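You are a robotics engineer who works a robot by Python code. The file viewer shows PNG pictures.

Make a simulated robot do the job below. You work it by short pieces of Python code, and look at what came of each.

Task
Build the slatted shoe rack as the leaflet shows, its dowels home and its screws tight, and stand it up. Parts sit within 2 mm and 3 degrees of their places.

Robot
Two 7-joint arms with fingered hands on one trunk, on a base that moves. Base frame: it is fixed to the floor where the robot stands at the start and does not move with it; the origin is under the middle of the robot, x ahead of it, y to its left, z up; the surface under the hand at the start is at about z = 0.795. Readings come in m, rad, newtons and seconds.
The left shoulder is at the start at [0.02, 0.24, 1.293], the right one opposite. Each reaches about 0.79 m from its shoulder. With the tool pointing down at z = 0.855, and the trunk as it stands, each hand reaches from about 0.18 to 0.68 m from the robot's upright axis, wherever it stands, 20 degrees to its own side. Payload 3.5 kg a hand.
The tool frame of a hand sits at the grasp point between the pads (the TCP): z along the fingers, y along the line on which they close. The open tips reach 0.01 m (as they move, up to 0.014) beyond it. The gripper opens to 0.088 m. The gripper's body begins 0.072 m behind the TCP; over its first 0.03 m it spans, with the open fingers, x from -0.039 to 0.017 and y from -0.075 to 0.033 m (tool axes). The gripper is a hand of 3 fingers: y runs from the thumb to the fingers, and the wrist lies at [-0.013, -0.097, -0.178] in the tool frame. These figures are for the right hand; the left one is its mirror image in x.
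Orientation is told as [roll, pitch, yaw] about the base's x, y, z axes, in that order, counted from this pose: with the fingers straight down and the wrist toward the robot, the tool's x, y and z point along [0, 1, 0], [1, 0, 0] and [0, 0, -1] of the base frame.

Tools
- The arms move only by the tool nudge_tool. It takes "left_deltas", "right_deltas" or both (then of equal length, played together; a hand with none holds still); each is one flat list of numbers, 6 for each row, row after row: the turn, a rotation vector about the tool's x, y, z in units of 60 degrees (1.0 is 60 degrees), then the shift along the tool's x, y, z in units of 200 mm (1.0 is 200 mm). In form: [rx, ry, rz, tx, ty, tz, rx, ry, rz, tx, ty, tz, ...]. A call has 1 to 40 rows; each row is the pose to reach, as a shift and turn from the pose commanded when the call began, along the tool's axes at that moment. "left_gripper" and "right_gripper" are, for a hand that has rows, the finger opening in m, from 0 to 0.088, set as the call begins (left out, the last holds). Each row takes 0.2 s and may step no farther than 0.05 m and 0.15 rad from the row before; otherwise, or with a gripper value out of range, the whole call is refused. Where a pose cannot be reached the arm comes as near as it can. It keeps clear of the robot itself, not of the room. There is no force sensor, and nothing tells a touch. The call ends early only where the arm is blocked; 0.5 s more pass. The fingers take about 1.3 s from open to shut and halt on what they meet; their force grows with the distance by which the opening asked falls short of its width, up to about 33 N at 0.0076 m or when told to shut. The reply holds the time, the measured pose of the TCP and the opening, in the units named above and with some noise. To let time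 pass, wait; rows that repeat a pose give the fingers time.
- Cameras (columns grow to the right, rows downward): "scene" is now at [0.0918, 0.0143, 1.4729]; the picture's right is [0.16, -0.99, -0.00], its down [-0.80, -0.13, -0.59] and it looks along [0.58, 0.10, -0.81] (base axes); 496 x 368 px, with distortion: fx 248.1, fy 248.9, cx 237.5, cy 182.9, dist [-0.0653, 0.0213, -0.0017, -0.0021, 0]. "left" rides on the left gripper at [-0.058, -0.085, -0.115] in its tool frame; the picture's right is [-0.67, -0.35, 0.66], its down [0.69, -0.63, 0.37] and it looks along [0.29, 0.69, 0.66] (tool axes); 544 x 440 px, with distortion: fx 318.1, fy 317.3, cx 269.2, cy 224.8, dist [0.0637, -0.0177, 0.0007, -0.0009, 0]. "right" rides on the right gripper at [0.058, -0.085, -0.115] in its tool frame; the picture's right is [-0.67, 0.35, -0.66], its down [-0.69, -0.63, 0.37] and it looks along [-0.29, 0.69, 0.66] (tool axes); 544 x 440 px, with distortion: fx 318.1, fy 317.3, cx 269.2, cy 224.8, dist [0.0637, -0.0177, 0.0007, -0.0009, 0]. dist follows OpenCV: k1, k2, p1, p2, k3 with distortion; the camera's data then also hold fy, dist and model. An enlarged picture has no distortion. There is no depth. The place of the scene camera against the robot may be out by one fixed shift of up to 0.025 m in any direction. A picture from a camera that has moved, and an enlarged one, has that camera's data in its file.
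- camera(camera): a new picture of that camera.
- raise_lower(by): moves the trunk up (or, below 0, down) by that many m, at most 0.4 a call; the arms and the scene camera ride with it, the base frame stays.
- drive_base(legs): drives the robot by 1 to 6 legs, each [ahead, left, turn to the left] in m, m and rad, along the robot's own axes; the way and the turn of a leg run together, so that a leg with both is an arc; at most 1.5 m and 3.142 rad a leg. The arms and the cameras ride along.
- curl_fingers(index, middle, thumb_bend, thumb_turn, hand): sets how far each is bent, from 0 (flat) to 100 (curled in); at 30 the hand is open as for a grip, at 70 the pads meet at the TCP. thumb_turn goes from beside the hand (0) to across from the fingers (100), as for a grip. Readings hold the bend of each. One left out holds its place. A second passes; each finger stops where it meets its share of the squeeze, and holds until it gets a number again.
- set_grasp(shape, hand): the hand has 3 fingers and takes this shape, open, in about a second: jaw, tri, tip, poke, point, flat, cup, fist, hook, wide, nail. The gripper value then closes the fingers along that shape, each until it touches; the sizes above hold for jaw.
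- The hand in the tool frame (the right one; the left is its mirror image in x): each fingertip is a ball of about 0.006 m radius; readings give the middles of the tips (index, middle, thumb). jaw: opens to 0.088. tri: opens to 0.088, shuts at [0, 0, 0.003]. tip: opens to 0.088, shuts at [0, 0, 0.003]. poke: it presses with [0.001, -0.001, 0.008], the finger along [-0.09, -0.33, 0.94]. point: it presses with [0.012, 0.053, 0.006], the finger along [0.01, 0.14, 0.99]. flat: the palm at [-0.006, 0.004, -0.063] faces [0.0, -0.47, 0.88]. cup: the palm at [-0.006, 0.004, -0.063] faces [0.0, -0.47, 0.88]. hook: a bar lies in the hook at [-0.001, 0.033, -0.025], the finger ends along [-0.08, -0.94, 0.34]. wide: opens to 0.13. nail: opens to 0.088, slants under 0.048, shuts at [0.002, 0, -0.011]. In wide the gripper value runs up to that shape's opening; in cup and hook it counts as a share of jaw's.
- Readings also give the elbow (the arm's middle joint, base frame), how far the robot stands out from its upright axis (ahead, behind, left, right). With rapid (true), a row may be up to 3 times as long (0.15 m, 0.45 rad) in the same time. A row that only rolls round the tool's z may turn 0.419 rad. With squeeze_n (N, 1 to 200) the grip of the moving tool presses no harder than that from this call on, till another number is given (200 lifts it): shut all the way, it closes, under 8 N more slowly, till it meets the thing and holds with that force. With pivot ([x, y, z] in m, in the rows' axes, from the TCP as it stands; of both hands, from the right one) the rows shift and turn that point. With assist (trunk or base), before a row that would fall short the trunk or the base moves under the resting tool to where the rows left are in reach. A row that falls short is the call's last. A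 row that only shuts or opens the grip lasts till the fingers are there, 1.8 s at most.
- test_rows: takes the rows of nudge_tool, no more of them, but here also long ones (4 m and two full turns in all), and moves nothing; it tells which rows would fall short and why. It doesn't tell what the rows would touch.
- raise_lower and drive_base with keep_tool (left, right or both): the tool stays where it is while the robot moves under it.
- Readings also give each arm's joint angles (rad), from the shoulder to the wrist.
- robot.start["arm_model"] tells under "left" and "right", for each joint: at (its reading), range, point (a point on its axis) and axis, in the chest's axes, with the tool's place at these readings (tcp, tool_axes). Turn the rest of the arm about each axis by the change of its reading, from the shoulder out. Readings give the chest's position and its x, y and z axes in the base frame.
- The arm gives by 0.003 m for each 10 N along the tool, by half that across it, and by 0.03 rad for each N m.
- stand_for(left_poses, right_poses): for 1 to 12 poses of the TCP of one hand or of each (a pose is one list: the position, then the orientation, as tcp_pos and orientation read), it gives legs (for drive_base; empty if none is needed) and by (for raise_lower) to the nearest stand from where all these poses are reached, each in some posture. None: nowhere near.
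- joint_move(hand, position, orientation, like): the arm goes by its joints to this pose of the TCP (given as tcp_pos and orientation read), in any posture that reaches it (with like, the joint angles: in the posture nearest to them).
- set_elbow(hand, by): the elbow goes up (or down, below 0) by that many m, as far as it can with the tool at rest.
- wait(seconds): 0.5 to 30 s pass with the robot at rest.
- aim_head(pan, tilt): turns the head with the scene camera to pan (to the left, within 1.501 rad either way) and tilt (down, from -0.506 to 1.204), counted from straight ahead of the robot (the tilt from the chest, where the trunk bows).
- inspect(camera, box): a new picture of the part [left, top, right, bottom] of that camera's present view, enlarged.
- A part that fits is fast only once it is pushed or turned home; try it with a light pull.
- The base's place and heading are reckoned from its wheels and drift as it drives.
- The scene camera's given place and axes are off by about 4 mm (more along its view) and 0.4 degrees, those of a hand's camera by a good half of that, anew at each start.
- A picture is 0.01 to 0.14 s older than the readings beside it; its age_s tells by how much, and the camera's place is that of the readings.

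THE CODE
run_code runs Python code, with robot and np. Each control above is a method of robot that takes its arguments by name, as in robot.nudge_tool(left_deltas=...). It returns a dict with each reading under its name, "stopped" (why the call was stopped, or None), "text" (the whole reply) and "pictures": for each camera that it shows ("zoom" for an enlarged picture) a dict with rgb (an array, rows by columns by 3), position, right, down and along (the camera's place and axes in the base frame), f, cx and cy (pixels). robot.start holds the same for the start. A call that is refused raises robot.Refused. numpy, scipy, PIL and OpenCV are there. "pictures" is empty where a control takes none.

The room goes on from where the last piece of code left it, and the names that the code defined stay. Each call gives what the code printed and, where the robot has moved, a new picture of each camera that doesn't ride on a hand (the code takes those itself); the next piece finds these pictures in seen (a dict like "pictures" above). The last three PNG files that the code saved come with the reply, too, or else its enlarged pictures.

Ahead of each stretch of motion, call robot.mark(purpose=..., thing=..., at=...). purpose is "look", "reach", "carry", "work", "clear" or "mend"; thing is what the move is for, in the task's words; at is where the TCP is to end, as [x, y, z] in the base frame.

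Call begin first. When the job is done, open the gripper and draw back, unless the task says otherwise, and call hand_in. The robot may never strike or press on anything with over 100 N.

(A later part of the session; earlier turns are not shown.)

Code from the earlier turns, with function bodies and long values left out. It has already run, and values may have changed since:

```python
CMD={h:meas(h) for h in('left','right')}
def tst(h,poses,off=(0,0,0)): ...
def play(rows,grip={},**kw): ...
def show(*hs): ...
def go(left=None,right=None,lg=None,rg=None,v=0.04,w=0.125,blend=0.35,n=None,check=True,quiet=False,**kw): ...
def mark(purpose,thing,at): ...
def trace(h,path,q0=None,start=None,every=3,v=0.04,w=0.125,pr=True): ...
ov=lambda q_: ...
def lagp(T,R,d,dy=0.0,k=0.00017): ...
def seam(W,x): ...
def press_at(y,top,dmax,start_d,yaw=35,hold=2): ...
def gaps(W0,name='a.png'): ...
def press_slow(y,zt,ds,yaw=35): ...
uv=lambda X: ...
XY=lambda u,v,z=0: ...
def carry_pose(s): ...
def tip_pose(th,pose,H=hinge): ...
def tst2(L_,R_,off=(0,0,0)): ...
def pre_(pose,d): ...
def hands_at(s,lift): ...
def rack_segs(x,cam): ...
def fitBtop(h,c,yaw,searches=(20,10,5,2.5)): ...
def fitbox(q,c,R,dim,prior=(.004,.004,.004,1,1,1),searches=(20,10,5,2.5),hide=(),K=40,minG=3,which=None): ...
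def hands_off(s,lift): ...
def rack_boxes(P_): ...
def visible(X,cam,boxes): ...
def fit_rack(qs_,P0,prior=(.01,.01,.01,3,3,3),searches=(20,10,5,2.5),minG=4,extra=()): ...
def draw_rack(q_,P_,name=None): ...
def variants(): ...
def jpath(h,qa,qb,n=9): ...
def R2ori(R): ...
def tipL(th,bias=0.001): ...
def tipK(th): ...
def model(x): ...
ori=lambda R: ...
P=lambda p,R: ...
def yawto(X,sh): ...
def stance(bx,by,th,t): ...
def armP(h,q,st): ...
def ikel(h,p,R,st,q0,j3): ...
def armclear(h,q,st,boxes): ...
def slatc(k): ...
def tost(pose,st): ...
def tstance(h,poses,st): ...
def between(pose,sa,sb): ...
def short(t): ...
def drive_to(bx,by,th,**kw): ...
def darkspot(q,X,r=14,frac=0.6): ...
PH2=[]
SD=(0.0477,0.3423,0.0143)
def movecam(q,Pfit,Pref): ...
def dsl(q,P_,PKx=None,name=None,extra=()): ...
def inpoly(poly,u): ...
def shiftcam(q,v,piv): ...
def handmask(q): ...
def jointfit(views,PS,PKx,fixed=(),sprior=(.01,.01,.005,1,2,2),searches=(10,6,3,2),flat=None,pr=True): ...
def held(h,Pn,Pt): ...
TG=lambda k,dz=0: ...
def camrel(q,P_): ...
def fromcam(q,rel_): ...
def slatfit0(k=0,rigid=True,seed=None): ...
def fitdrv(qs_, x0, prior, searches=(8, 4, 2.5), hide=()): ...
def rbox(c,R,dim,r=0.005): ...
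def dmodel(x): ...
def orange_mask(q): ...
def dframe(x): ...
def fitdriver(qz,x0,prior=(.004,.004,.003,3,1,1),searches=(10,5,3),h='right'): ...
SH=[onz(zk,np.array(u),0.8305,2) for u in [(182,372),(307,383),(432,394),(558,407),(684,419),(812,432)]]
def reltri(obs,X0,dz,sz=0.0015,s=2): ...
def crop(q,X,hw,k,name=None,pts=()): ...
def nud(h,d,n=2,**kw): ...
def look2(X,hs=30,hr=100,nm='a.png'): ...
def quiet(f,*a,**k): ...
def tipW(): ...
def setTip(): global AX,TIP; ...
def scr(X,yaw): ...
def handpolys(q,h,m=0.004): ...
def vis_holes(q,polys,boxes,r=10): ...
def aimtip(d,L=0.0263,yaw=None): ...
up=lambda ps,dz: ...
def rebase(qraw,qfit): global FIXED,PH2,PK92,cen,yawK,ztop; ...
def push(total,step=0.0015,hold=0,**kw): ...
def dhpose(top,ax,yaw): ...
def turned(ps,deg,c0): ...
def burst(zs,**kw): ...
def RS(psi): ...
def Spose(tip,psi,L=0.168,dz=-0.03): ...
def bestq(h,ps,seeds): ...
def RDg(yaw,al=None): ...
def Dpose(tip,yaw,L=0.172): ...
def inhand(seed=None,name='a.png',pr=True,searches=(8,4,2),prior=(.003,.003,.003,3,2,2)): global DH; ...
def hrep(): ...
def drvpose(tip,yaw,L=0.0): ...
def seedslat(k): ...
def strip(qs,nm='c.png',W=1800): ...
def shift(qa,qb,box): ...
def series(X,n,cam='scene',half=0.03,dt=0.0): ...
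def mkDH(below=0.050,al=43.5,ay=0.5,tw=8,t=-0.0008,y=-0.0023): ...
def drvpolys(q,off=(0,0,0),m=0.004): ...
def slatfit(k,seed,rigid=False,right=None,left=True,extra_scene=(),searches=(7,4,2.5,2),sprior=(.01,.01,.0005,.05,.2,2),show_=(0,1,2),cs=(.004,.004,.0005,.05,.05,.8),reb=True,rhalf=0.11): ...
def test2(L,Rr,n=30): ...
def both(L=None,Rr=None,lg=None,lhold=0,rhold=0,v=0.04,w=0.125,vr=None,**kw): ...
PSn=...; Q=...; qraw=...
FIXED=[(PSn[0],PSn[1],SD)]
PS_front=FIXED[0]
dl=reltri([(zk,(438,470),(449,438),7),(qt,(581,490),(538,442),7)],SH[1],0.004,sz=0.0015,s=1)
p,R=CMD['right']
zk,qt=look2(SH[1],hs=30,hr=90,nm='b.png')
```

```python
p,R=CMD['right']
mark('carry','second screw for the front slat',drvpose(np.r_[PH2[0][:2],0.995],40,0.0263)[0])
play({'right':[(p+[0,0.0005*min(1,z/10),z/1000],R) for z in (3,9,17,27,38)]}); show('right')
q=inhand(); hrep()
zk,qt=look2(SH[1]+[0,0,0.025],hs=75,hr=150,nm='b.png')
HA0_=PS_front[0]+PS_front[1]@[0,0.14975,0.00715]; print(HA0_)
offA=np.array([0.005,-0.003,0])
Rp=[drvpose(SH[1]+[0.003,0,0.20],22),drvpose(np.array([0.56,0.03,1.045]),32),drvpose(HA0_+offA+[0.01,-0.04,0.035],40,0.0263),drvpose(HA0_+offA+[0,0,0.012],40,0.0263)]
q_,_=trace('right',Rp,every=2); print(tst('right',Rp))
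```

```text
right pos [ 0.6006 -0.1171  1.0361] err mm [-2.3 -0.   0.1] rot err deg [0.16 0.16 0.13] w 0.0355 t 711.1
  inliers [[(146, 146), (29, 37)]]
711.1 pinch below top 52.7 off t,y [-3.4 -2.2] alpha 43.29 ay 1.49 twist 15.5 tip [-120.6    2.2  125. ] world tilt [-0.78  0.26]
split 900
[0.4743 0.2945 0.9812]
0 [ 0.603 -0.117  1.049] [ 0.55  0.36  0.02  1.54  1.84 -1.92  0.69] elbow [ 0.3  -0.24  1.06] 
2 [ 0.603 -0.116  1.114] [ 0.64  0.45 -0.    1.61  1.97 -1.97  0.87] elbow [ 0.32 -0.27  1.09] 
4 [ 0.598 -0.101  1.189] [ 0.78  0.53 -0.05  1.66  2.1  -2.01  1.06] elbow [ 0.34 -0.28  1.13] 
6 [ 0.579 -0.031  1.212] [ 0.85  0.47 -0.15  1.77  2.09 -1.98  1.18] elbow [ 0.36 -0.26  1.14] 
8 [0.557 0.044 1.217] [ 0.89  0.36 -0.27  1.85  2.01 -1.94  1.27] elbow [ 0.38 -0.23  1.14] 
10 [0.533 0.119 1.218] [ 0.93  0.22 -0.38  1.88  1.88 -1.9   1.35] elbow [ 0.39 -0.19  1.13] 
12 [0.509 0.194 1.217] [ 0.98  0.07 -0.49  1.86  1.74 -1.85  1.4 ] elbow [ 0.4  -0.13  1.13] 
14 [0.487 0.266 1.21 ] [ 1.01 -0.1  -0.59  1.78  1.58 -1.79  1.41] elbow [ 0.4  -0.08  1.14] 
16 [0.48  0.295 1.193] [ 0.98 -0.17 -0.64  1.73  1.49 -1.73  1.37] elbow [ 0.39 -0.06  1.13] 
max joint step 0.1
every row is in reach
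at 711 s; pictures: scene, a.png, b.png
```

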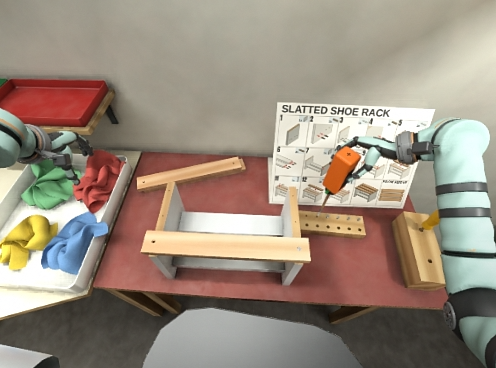

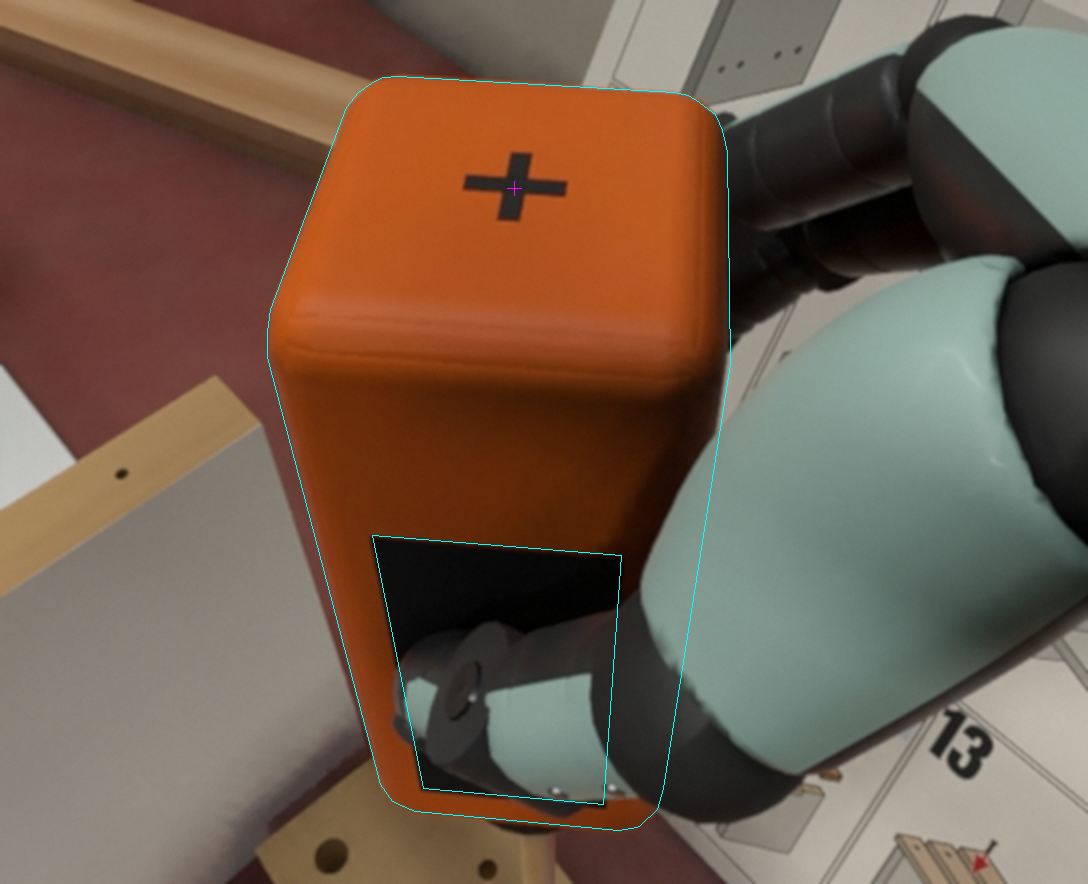

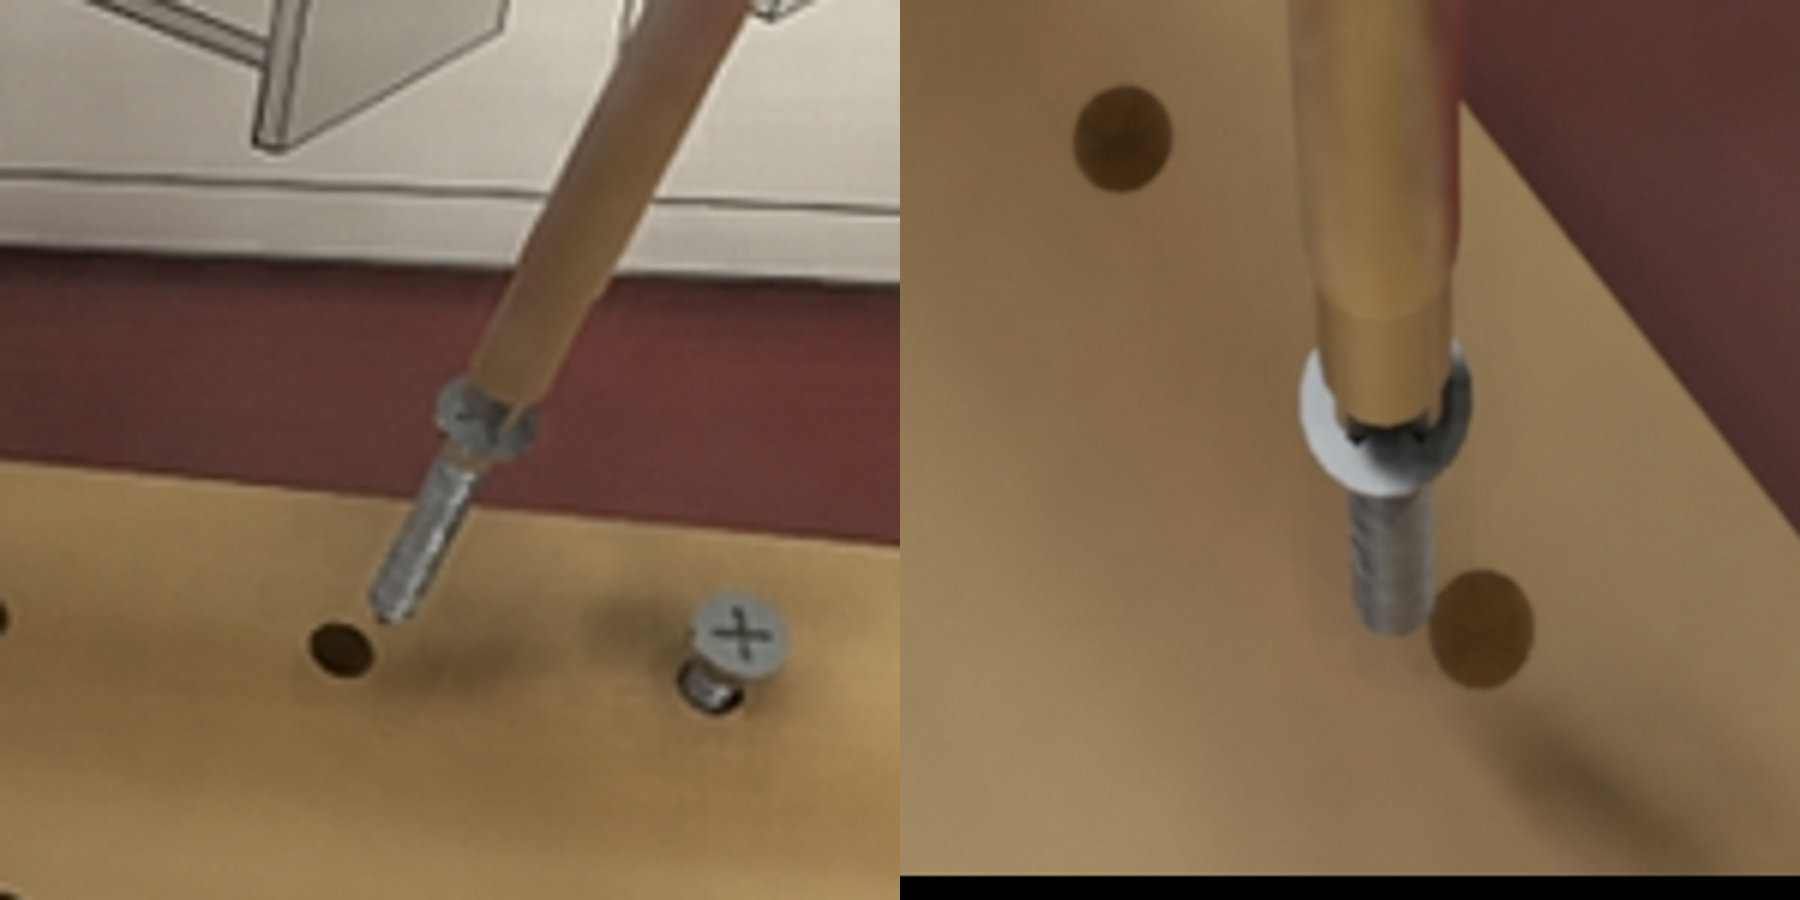

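```python
go(right=Rp,v=0.032)
q=inhand(); hrep()
zk,qt=look2(HA0_+[0,0,0.012],hs=75,hr=150,nm='b.png')
```

```text
right pos [0.4769 0.2958 1.1921] err mm [-2.8  1.2 -1.1] rot err deg [-0.02  0.43  0.4 ] w 0.0353 t 715.9
  inliers [[(147, 147)]]
715.9 pinch below top 51.2 off t,y [-3.3 -1.6] alpha 42.65 ay 1.38 twist 13.0 tip [-120.1    2.5  127.5] world tilt [-0.5   0.41]
split 900
at 716 s; pictures: scene, a.png, b.png
```

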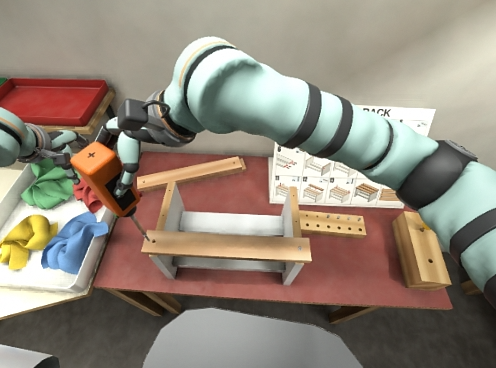

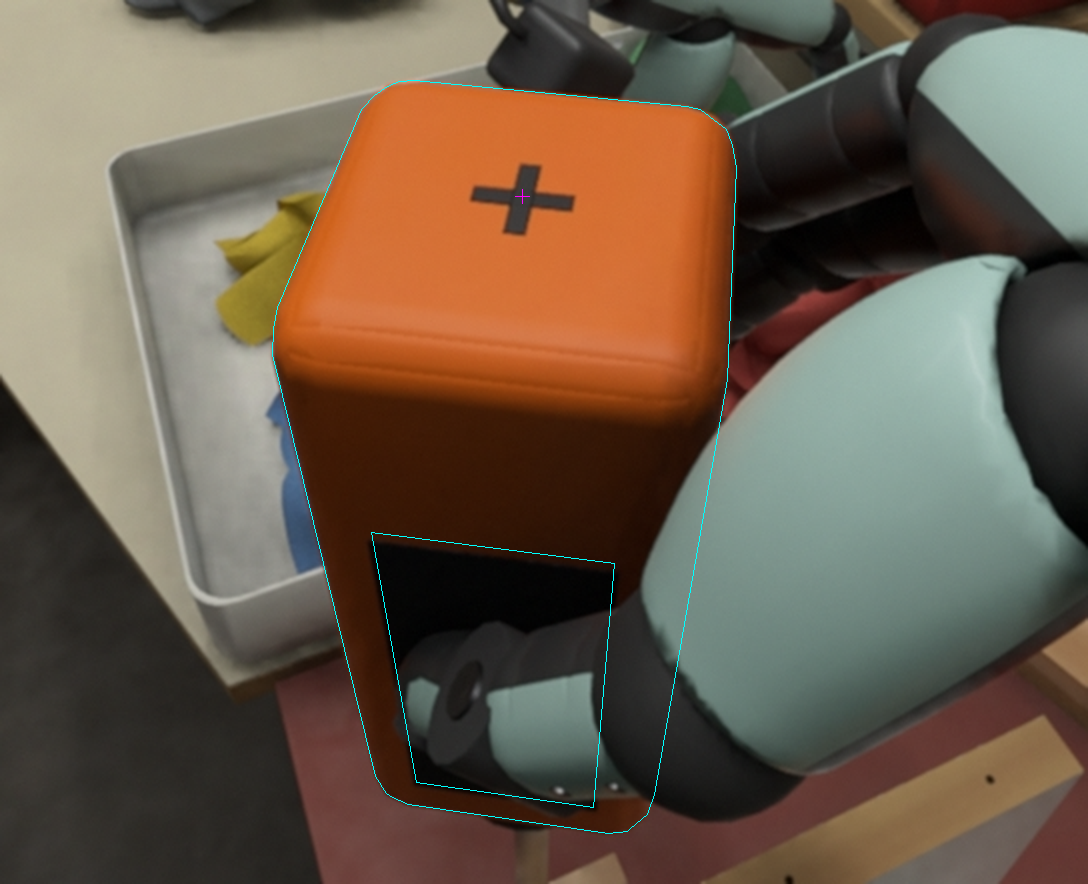

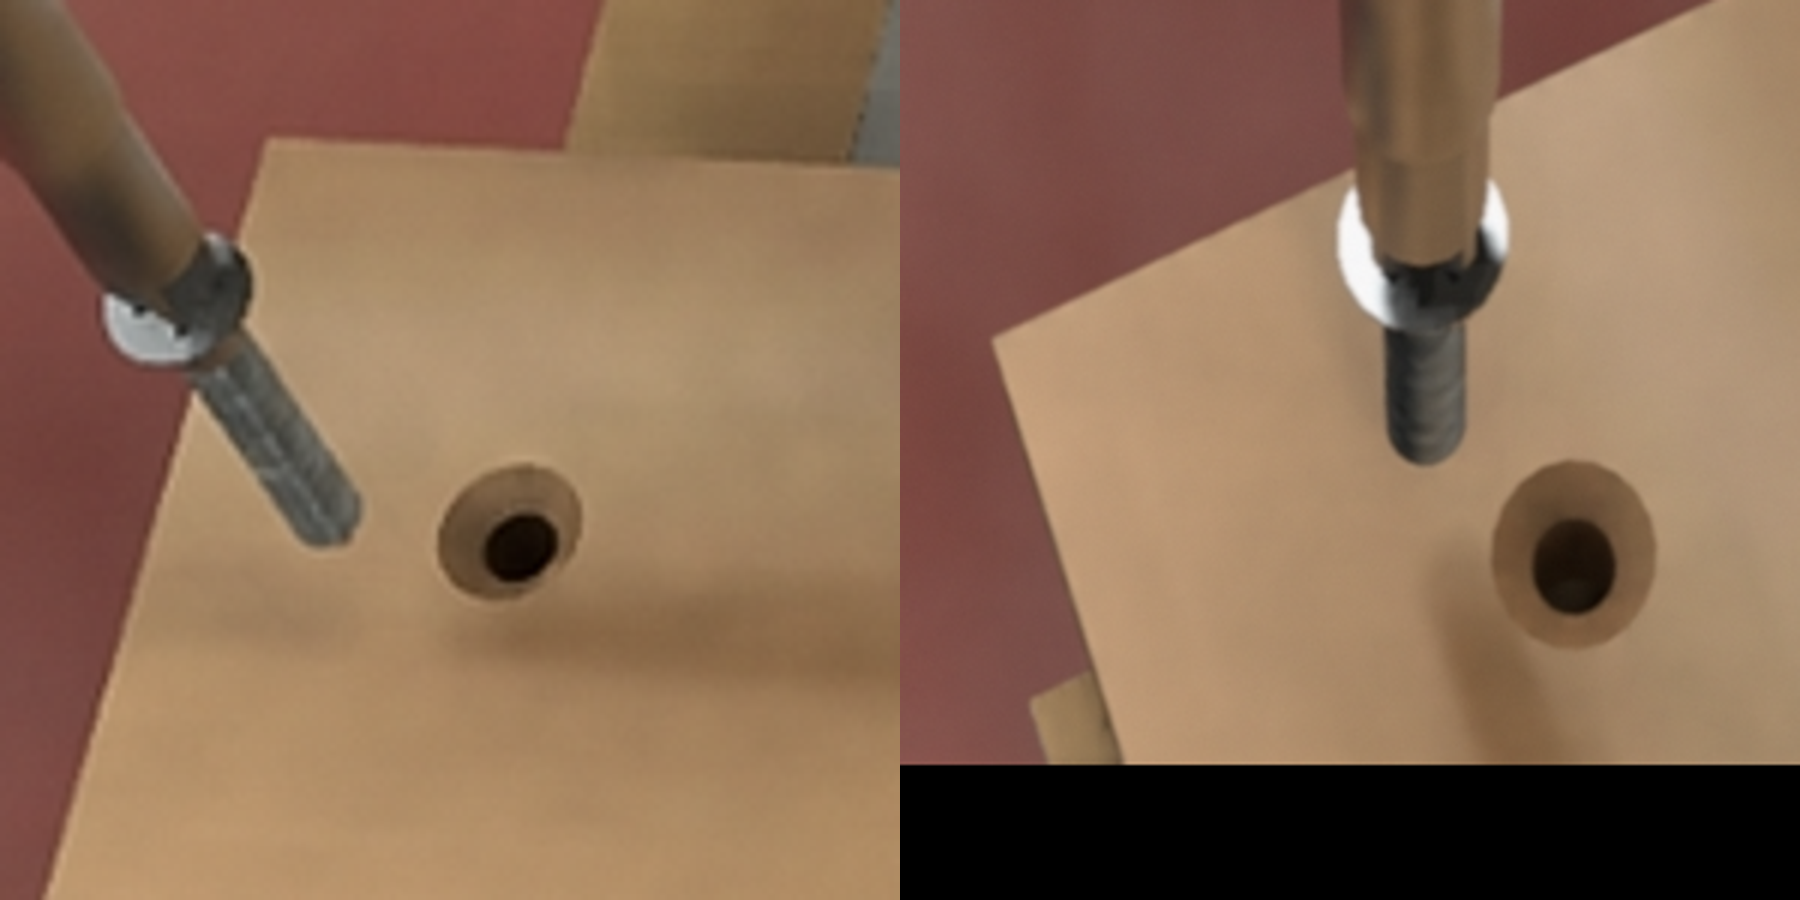

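```python
dl=reltri([(zk,(510,531),(324,515),3),(qt,(674,554),(525,426),4)],HA0_,0.010,sz=0.003,s=1)
```

```text
delta mm [-5.73  5.   16.46] res [ 1.   0.2 -0.5 -0.9  2.2]
at 716 s; pictures: none, as the robot has not moved
```

```python
dl=reltri([(zk,(510,531),(324,515),3),(qt,(674,554),(525,426),4)],HA0_,0.0175,sz=0.002,s=1)
print('arm offset at A',np.round((tipW()-[0,0,0.0263]-dl-HA0_)*1000,1))
go(right=[aimtip(-dl+[0,0,0.004])],n=3)
q=inhand(); hrep()
zk,qt=look2(HA0_+[0,0,0.008],hs=64,hr=150,nm='b.png')
```

```text
delta mm [-5.87  4.87 16.95] res [ 0.8 -0.3 -0.8 -0.6 -0.3]
arm offset at A [ 9.8 -6.2 -6.5]
right pos [0.4811 0.2923 1.1807] err mm [-2.8  1.2  0.5] rot err deg [-0.05  0.11  0.36] w 0.0353 t 716.8
  inliers [[(149, 150), (4, 17)]]
716.8 pinch below top 51.3 off t,y [-3.3 -1.7] alpha 42.47 ay 1.44 twist 13.1 tip [-119.7    2.6  127.8] world tilt [-0.07  0.18]
split 896
at 717 s; pictures: scene, a.png, b.png
```

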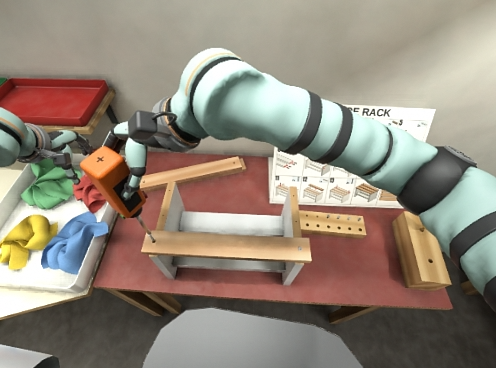

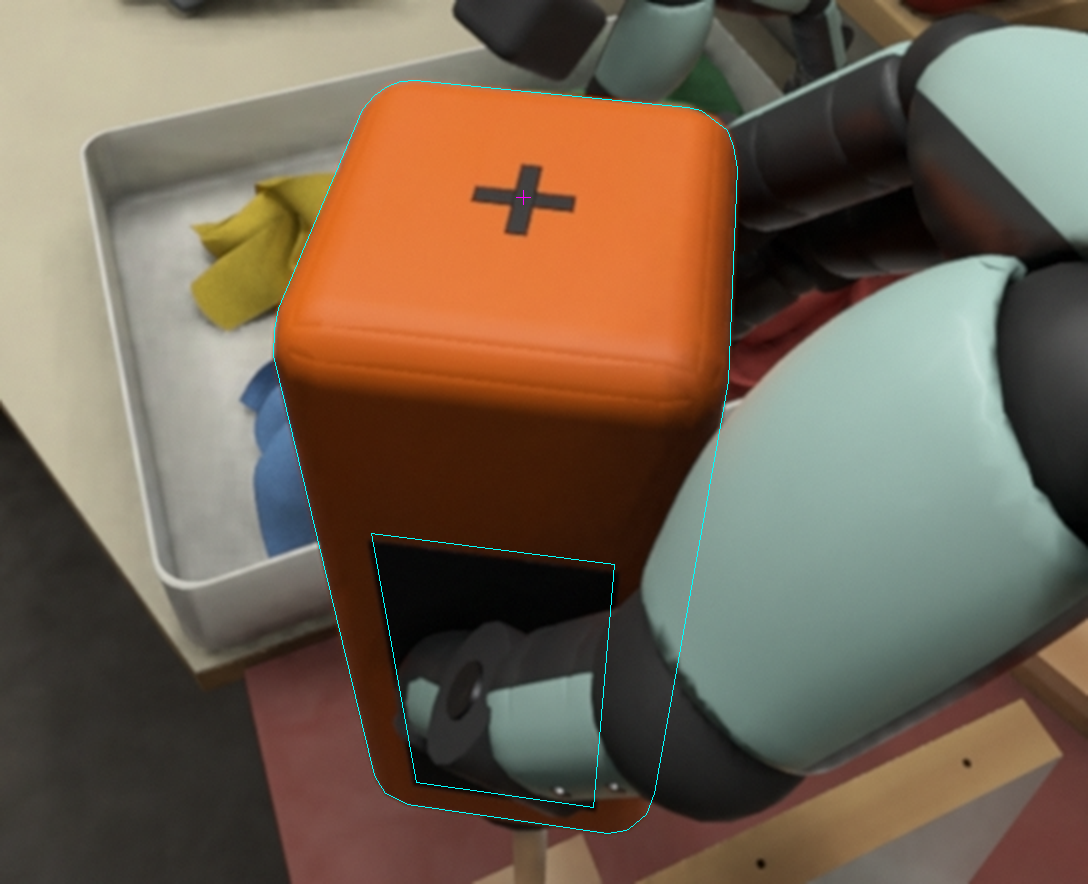

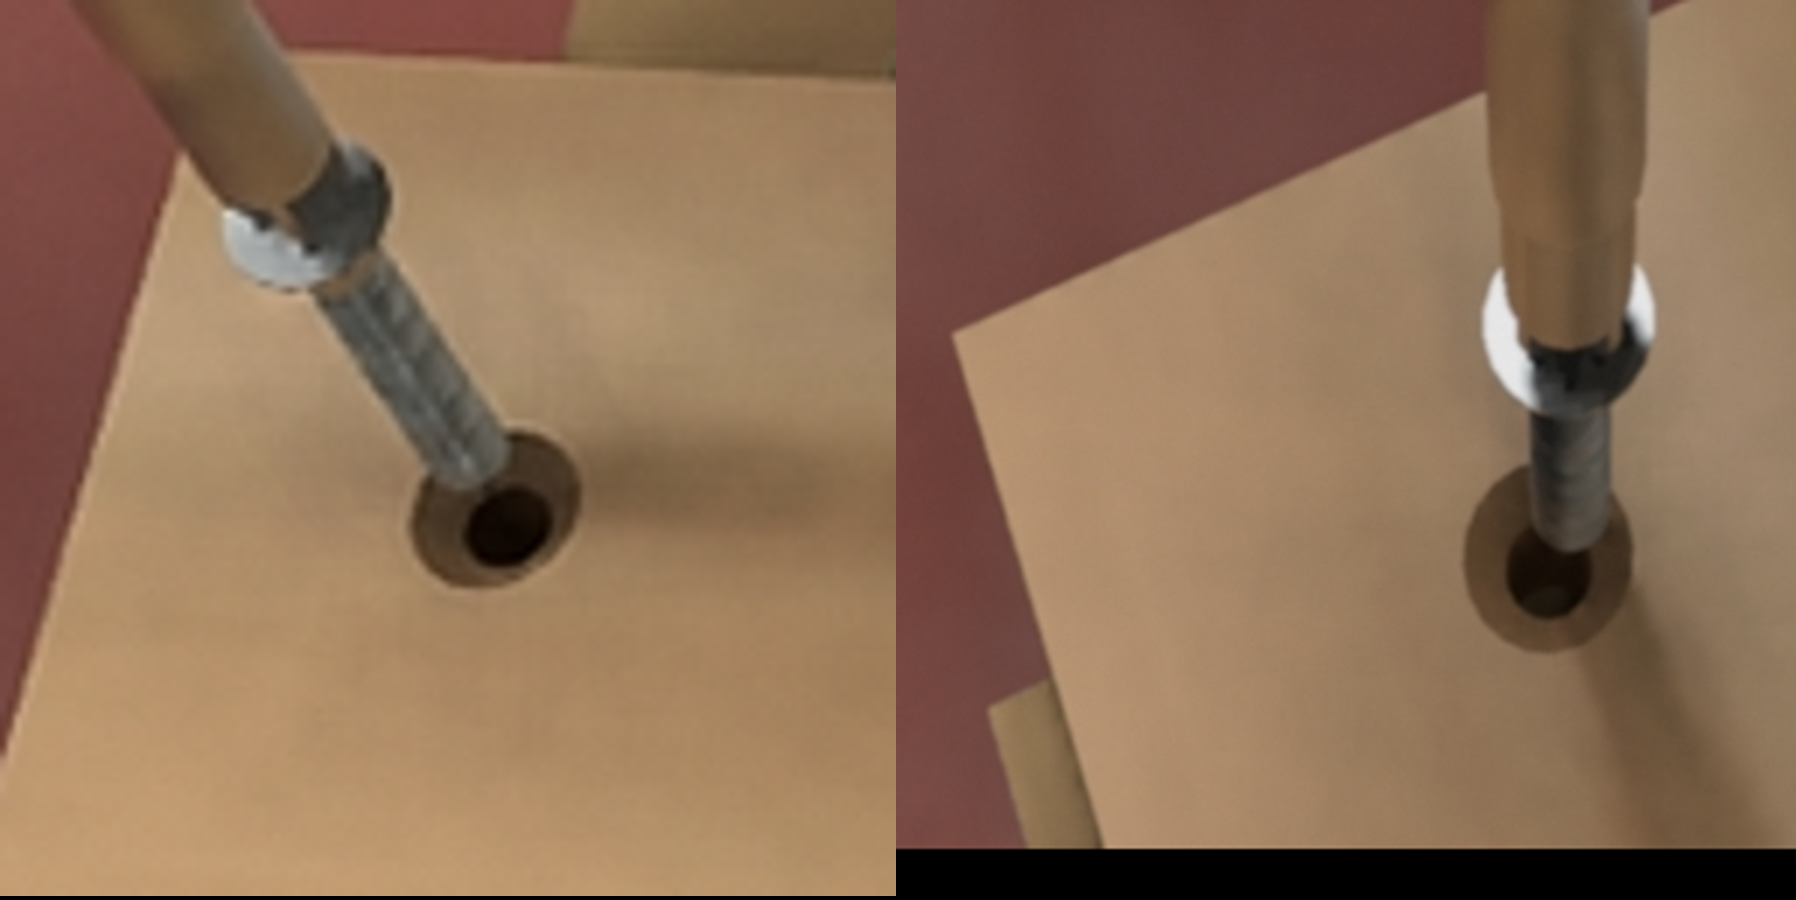

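```python
dl=reltri([(zk,(497,509),(468,452),3),(qt,(652,558),(674,510),4)],HA0_,0.005,sz=0.0012,s=1)
p,R=CMD['right']; pc=p-dl   # screw end at the slat's top, on the axis
mark('work','second screw in the front slat',pc-[0,0,0.035])
play({'right':[(pc+[0,0,z/1000],R) for z in (3,0,-3,-7,-11,-14)]}); show('right')
q=inhand(); hrep()
zk,qt=look2(HA0_+[0,0,0.008],hs=64,hr=150,nm='b.png')
```

```text
delta mm [1.32 0.42 4.22] res [ 0.4 -0.3 -0.7 -0.2 -0.6]
right pos [0.4809 0.292  1.163 ] err mm [-1.6  1.3  1. ] rot err deg [-0.05  0.11  0.36] w 0.0356 t 718.3
  inliers [[(152, 154)]]
718.3 pinch below top 51.9 off t,y [-3.1 -1.7] alpha 42.23 ay 1.31 twist 12.4 tip [-118.6    2.2  128. ] world tilt [-0.32  0.28]
split 896
at 718 s; pictures: scene, a.png, b.png
```

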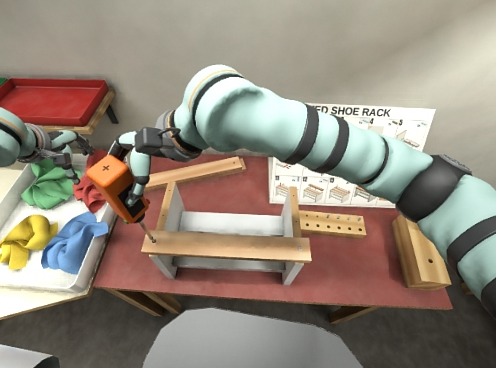

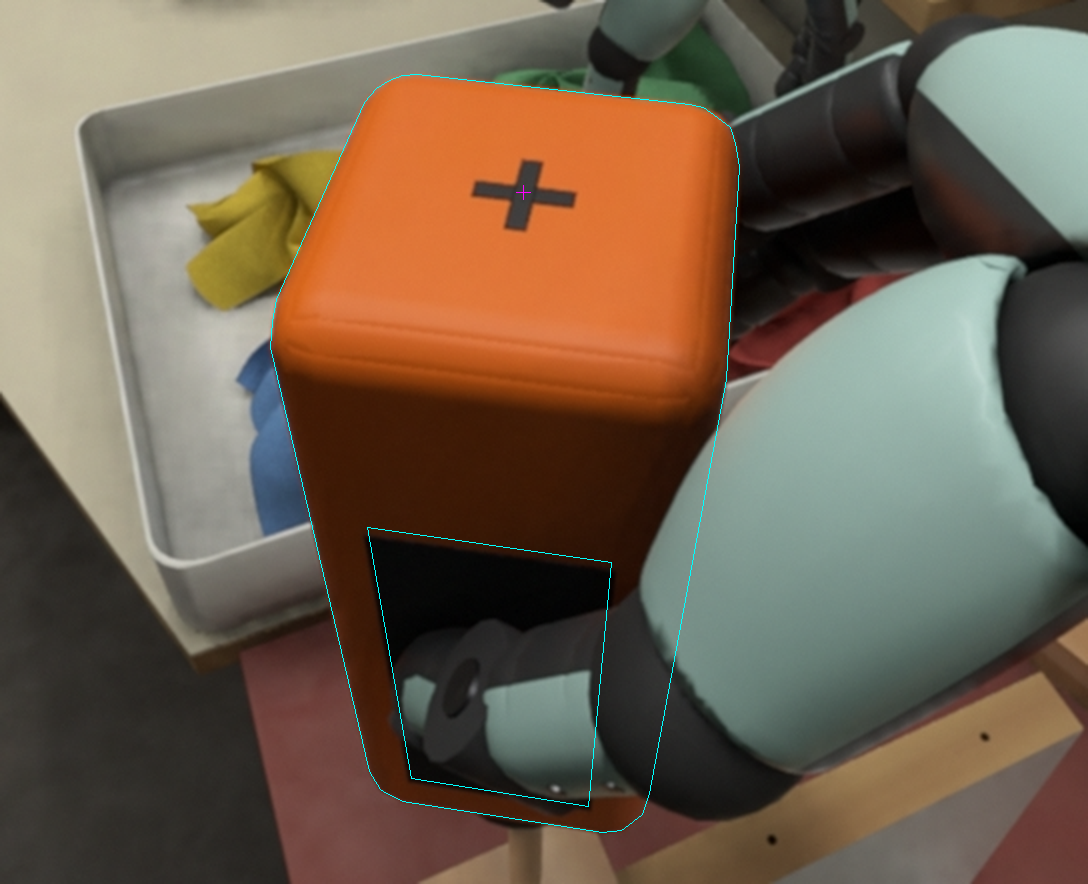

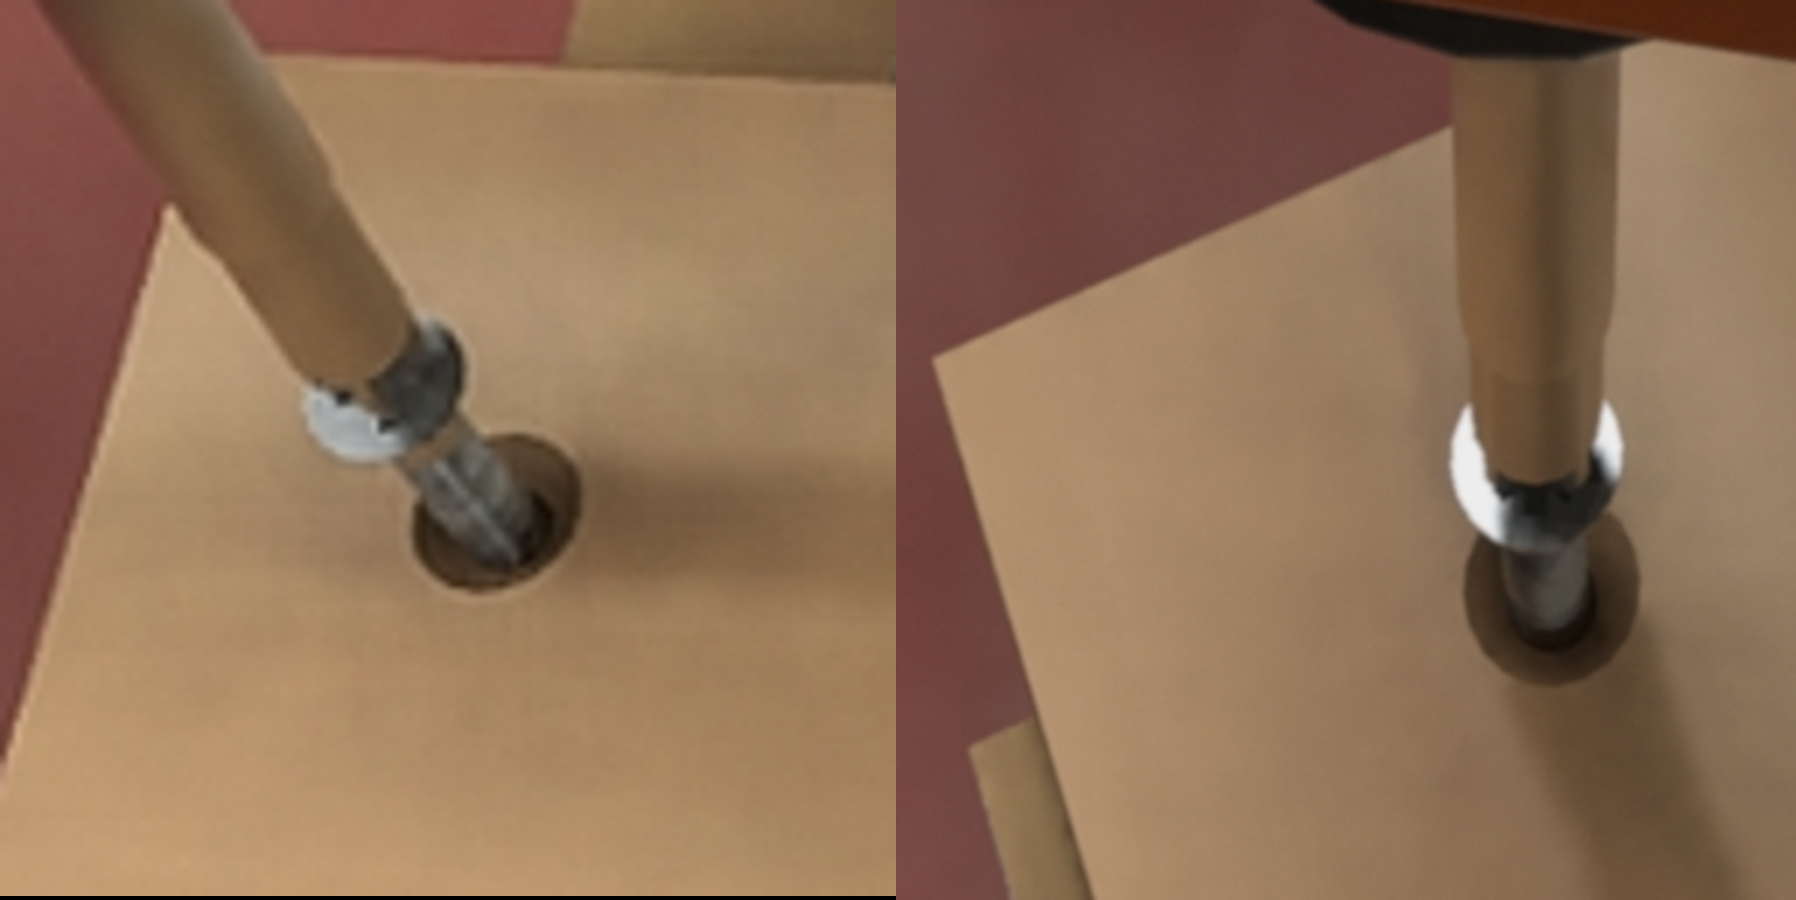

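```python
dh=reltri([(zk,(497,513),(384,392),3),(qt,(656,593),(641,462),4)],HA0_,0.0145,sz=0.002,s=1)
p,R=CMD['right']; p0,R0s=p-np.r_[dh[:2],0],R
burst([1,3,5,7,8,8.5,9,9.3,9.6,9.9,10.2,10.5,10.8,11.1],squeeze_n=200)
zk,qt=look2(HA0_+[0,0,0.008],hs=64,hr=150,nm='b.png')
q=inhand(searches=(14,8,4,2)); hrep()
```

```text
delta mm [ 0.08  1.41 14.94] res [ 0.1  0.  -0.1 -0.1  0.2]
right pos [0.4797 0.289  1.1562] err mm [-2.8 -0.3  5.3] rot err deg [0.11 0.09 0.64] w 0.036 t 721.2
[[0.0063, 0.0224, 0.0032], [-0.0089, 0.0259, 0.0034], [-0.0037, -0.0263, 0.0008]]
split 896
  inliers [[(151, 151)]]
721.2 pinch below top 53.6 off t,y [-3.2 -1.3] alpha 42.09 ay 1.21 twist 16.0 tip [-117.2    2.3  126.9] world tilt [-0.48  0.32]
at 722 s; pictures: scene, b.png, a.png
```

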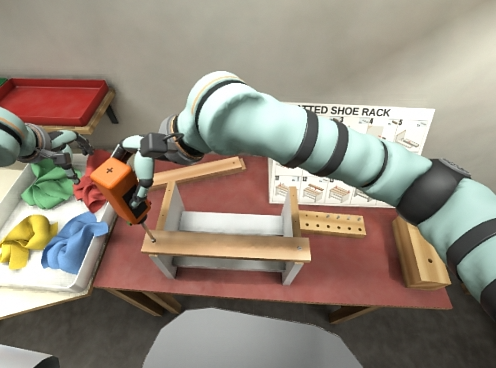

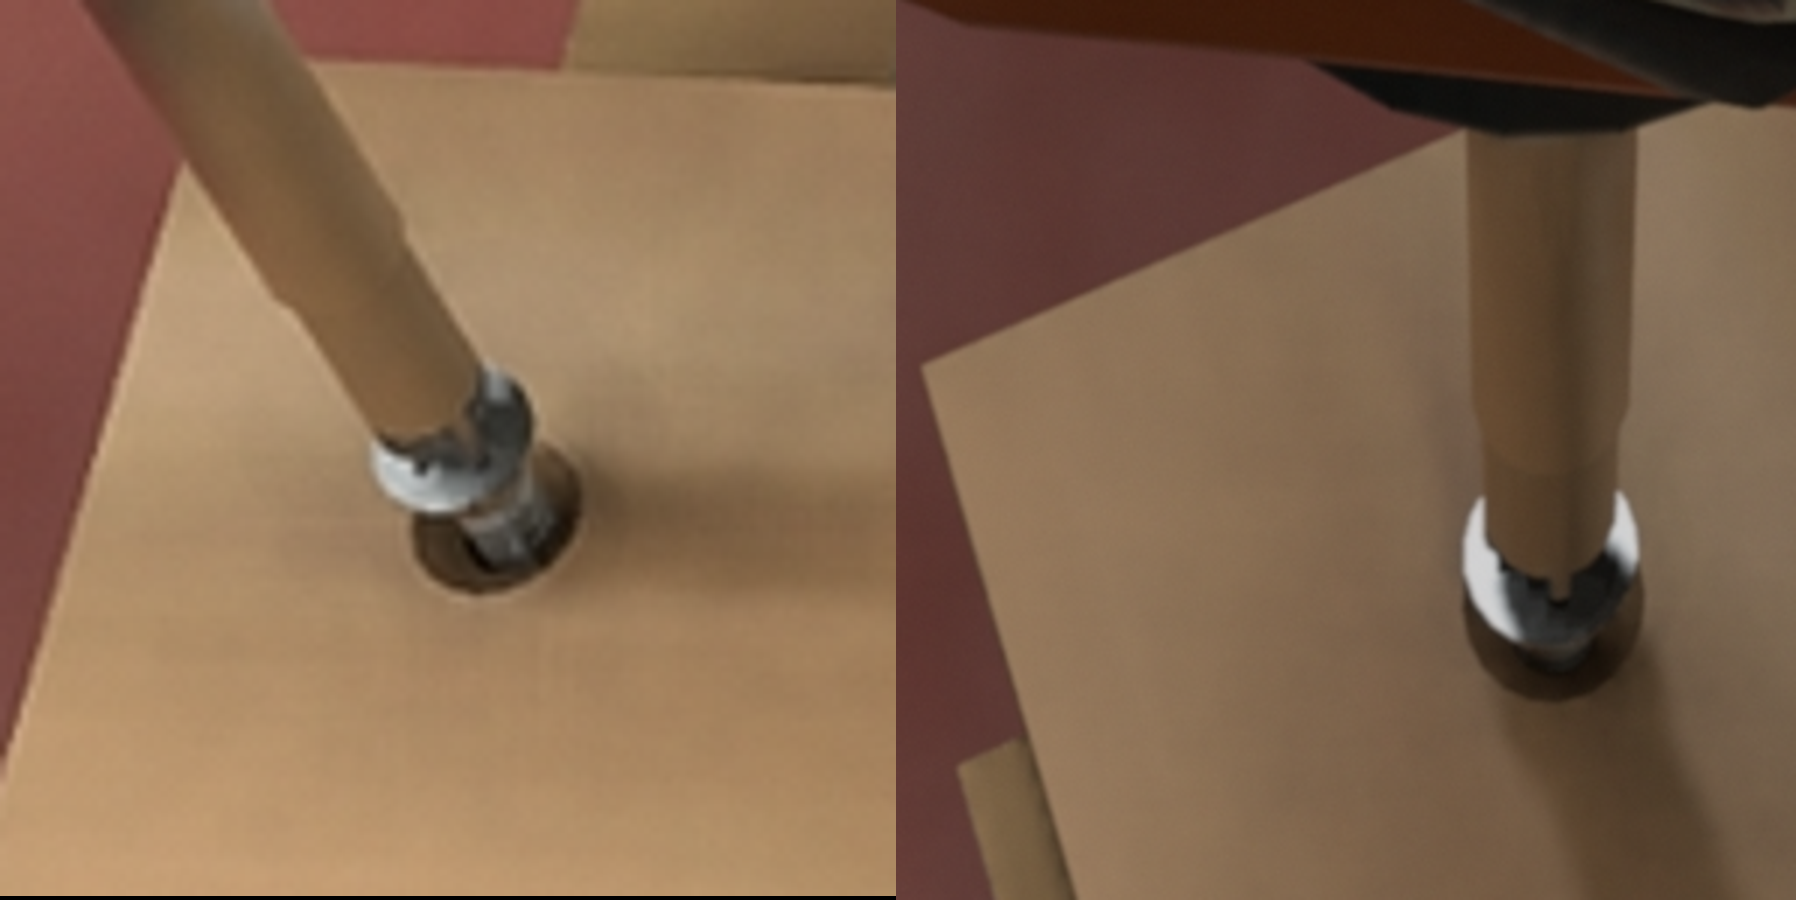

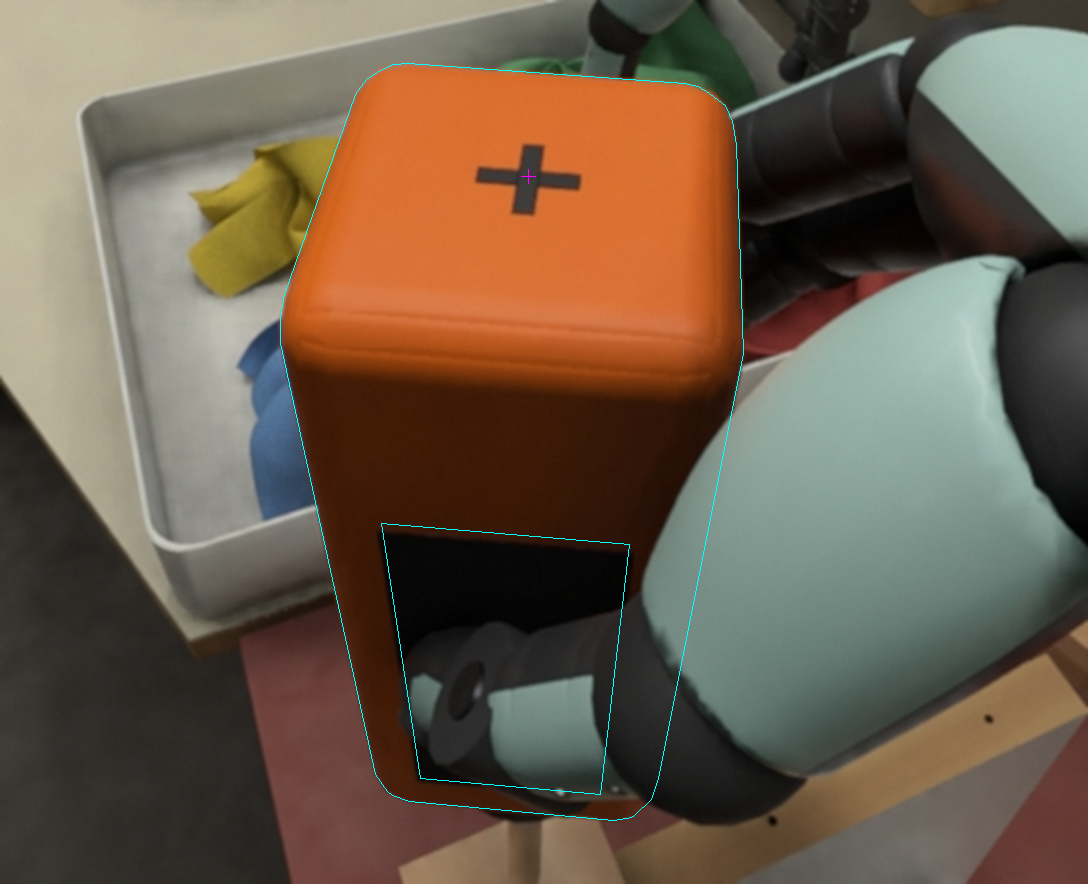

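```python
dh=reltri([(zk,(497,517),(452,440),3),(qt,(657,605),(655,556),4)],HA0_,0.0095,sz=0.002,s=1)
burst(list(np.r_[12.5,np.linspace(13.5,22.5,26)]))
zk,qt=look2(HA0_+[0,0,0.002],hs=30,hr=100,nm='b.png')
q=inhand(searches=(14,8,4,2)); hrep()
```

```text
delta mm [-0.52 -0.88 10.66] res [ 0.6  0.1 -0.3 -0.5  0.6]
right pos [0.4804 0.2893 1.1478] err mm [-2.1  0.   8.3] rot err deg [0.56 0.02 0.93] w 0.0361 t 729.6
[[0.0067, 0.0234, 0.0041], [-0.008, 0.0273, 0.0041], [-0.0048, -0.0266, 0.0008]]
split 900
  inliers [[(151, 152)]]
729.6 pinch below top 56.1 off t,y [-3. -1.] alpha 42.39 ay 1.03 twist 18.4 tip [-116.1    2.   124.6] world tilt [-0.43 -0.02]
at 731 s; pictures: scene, b.png, a.png
```

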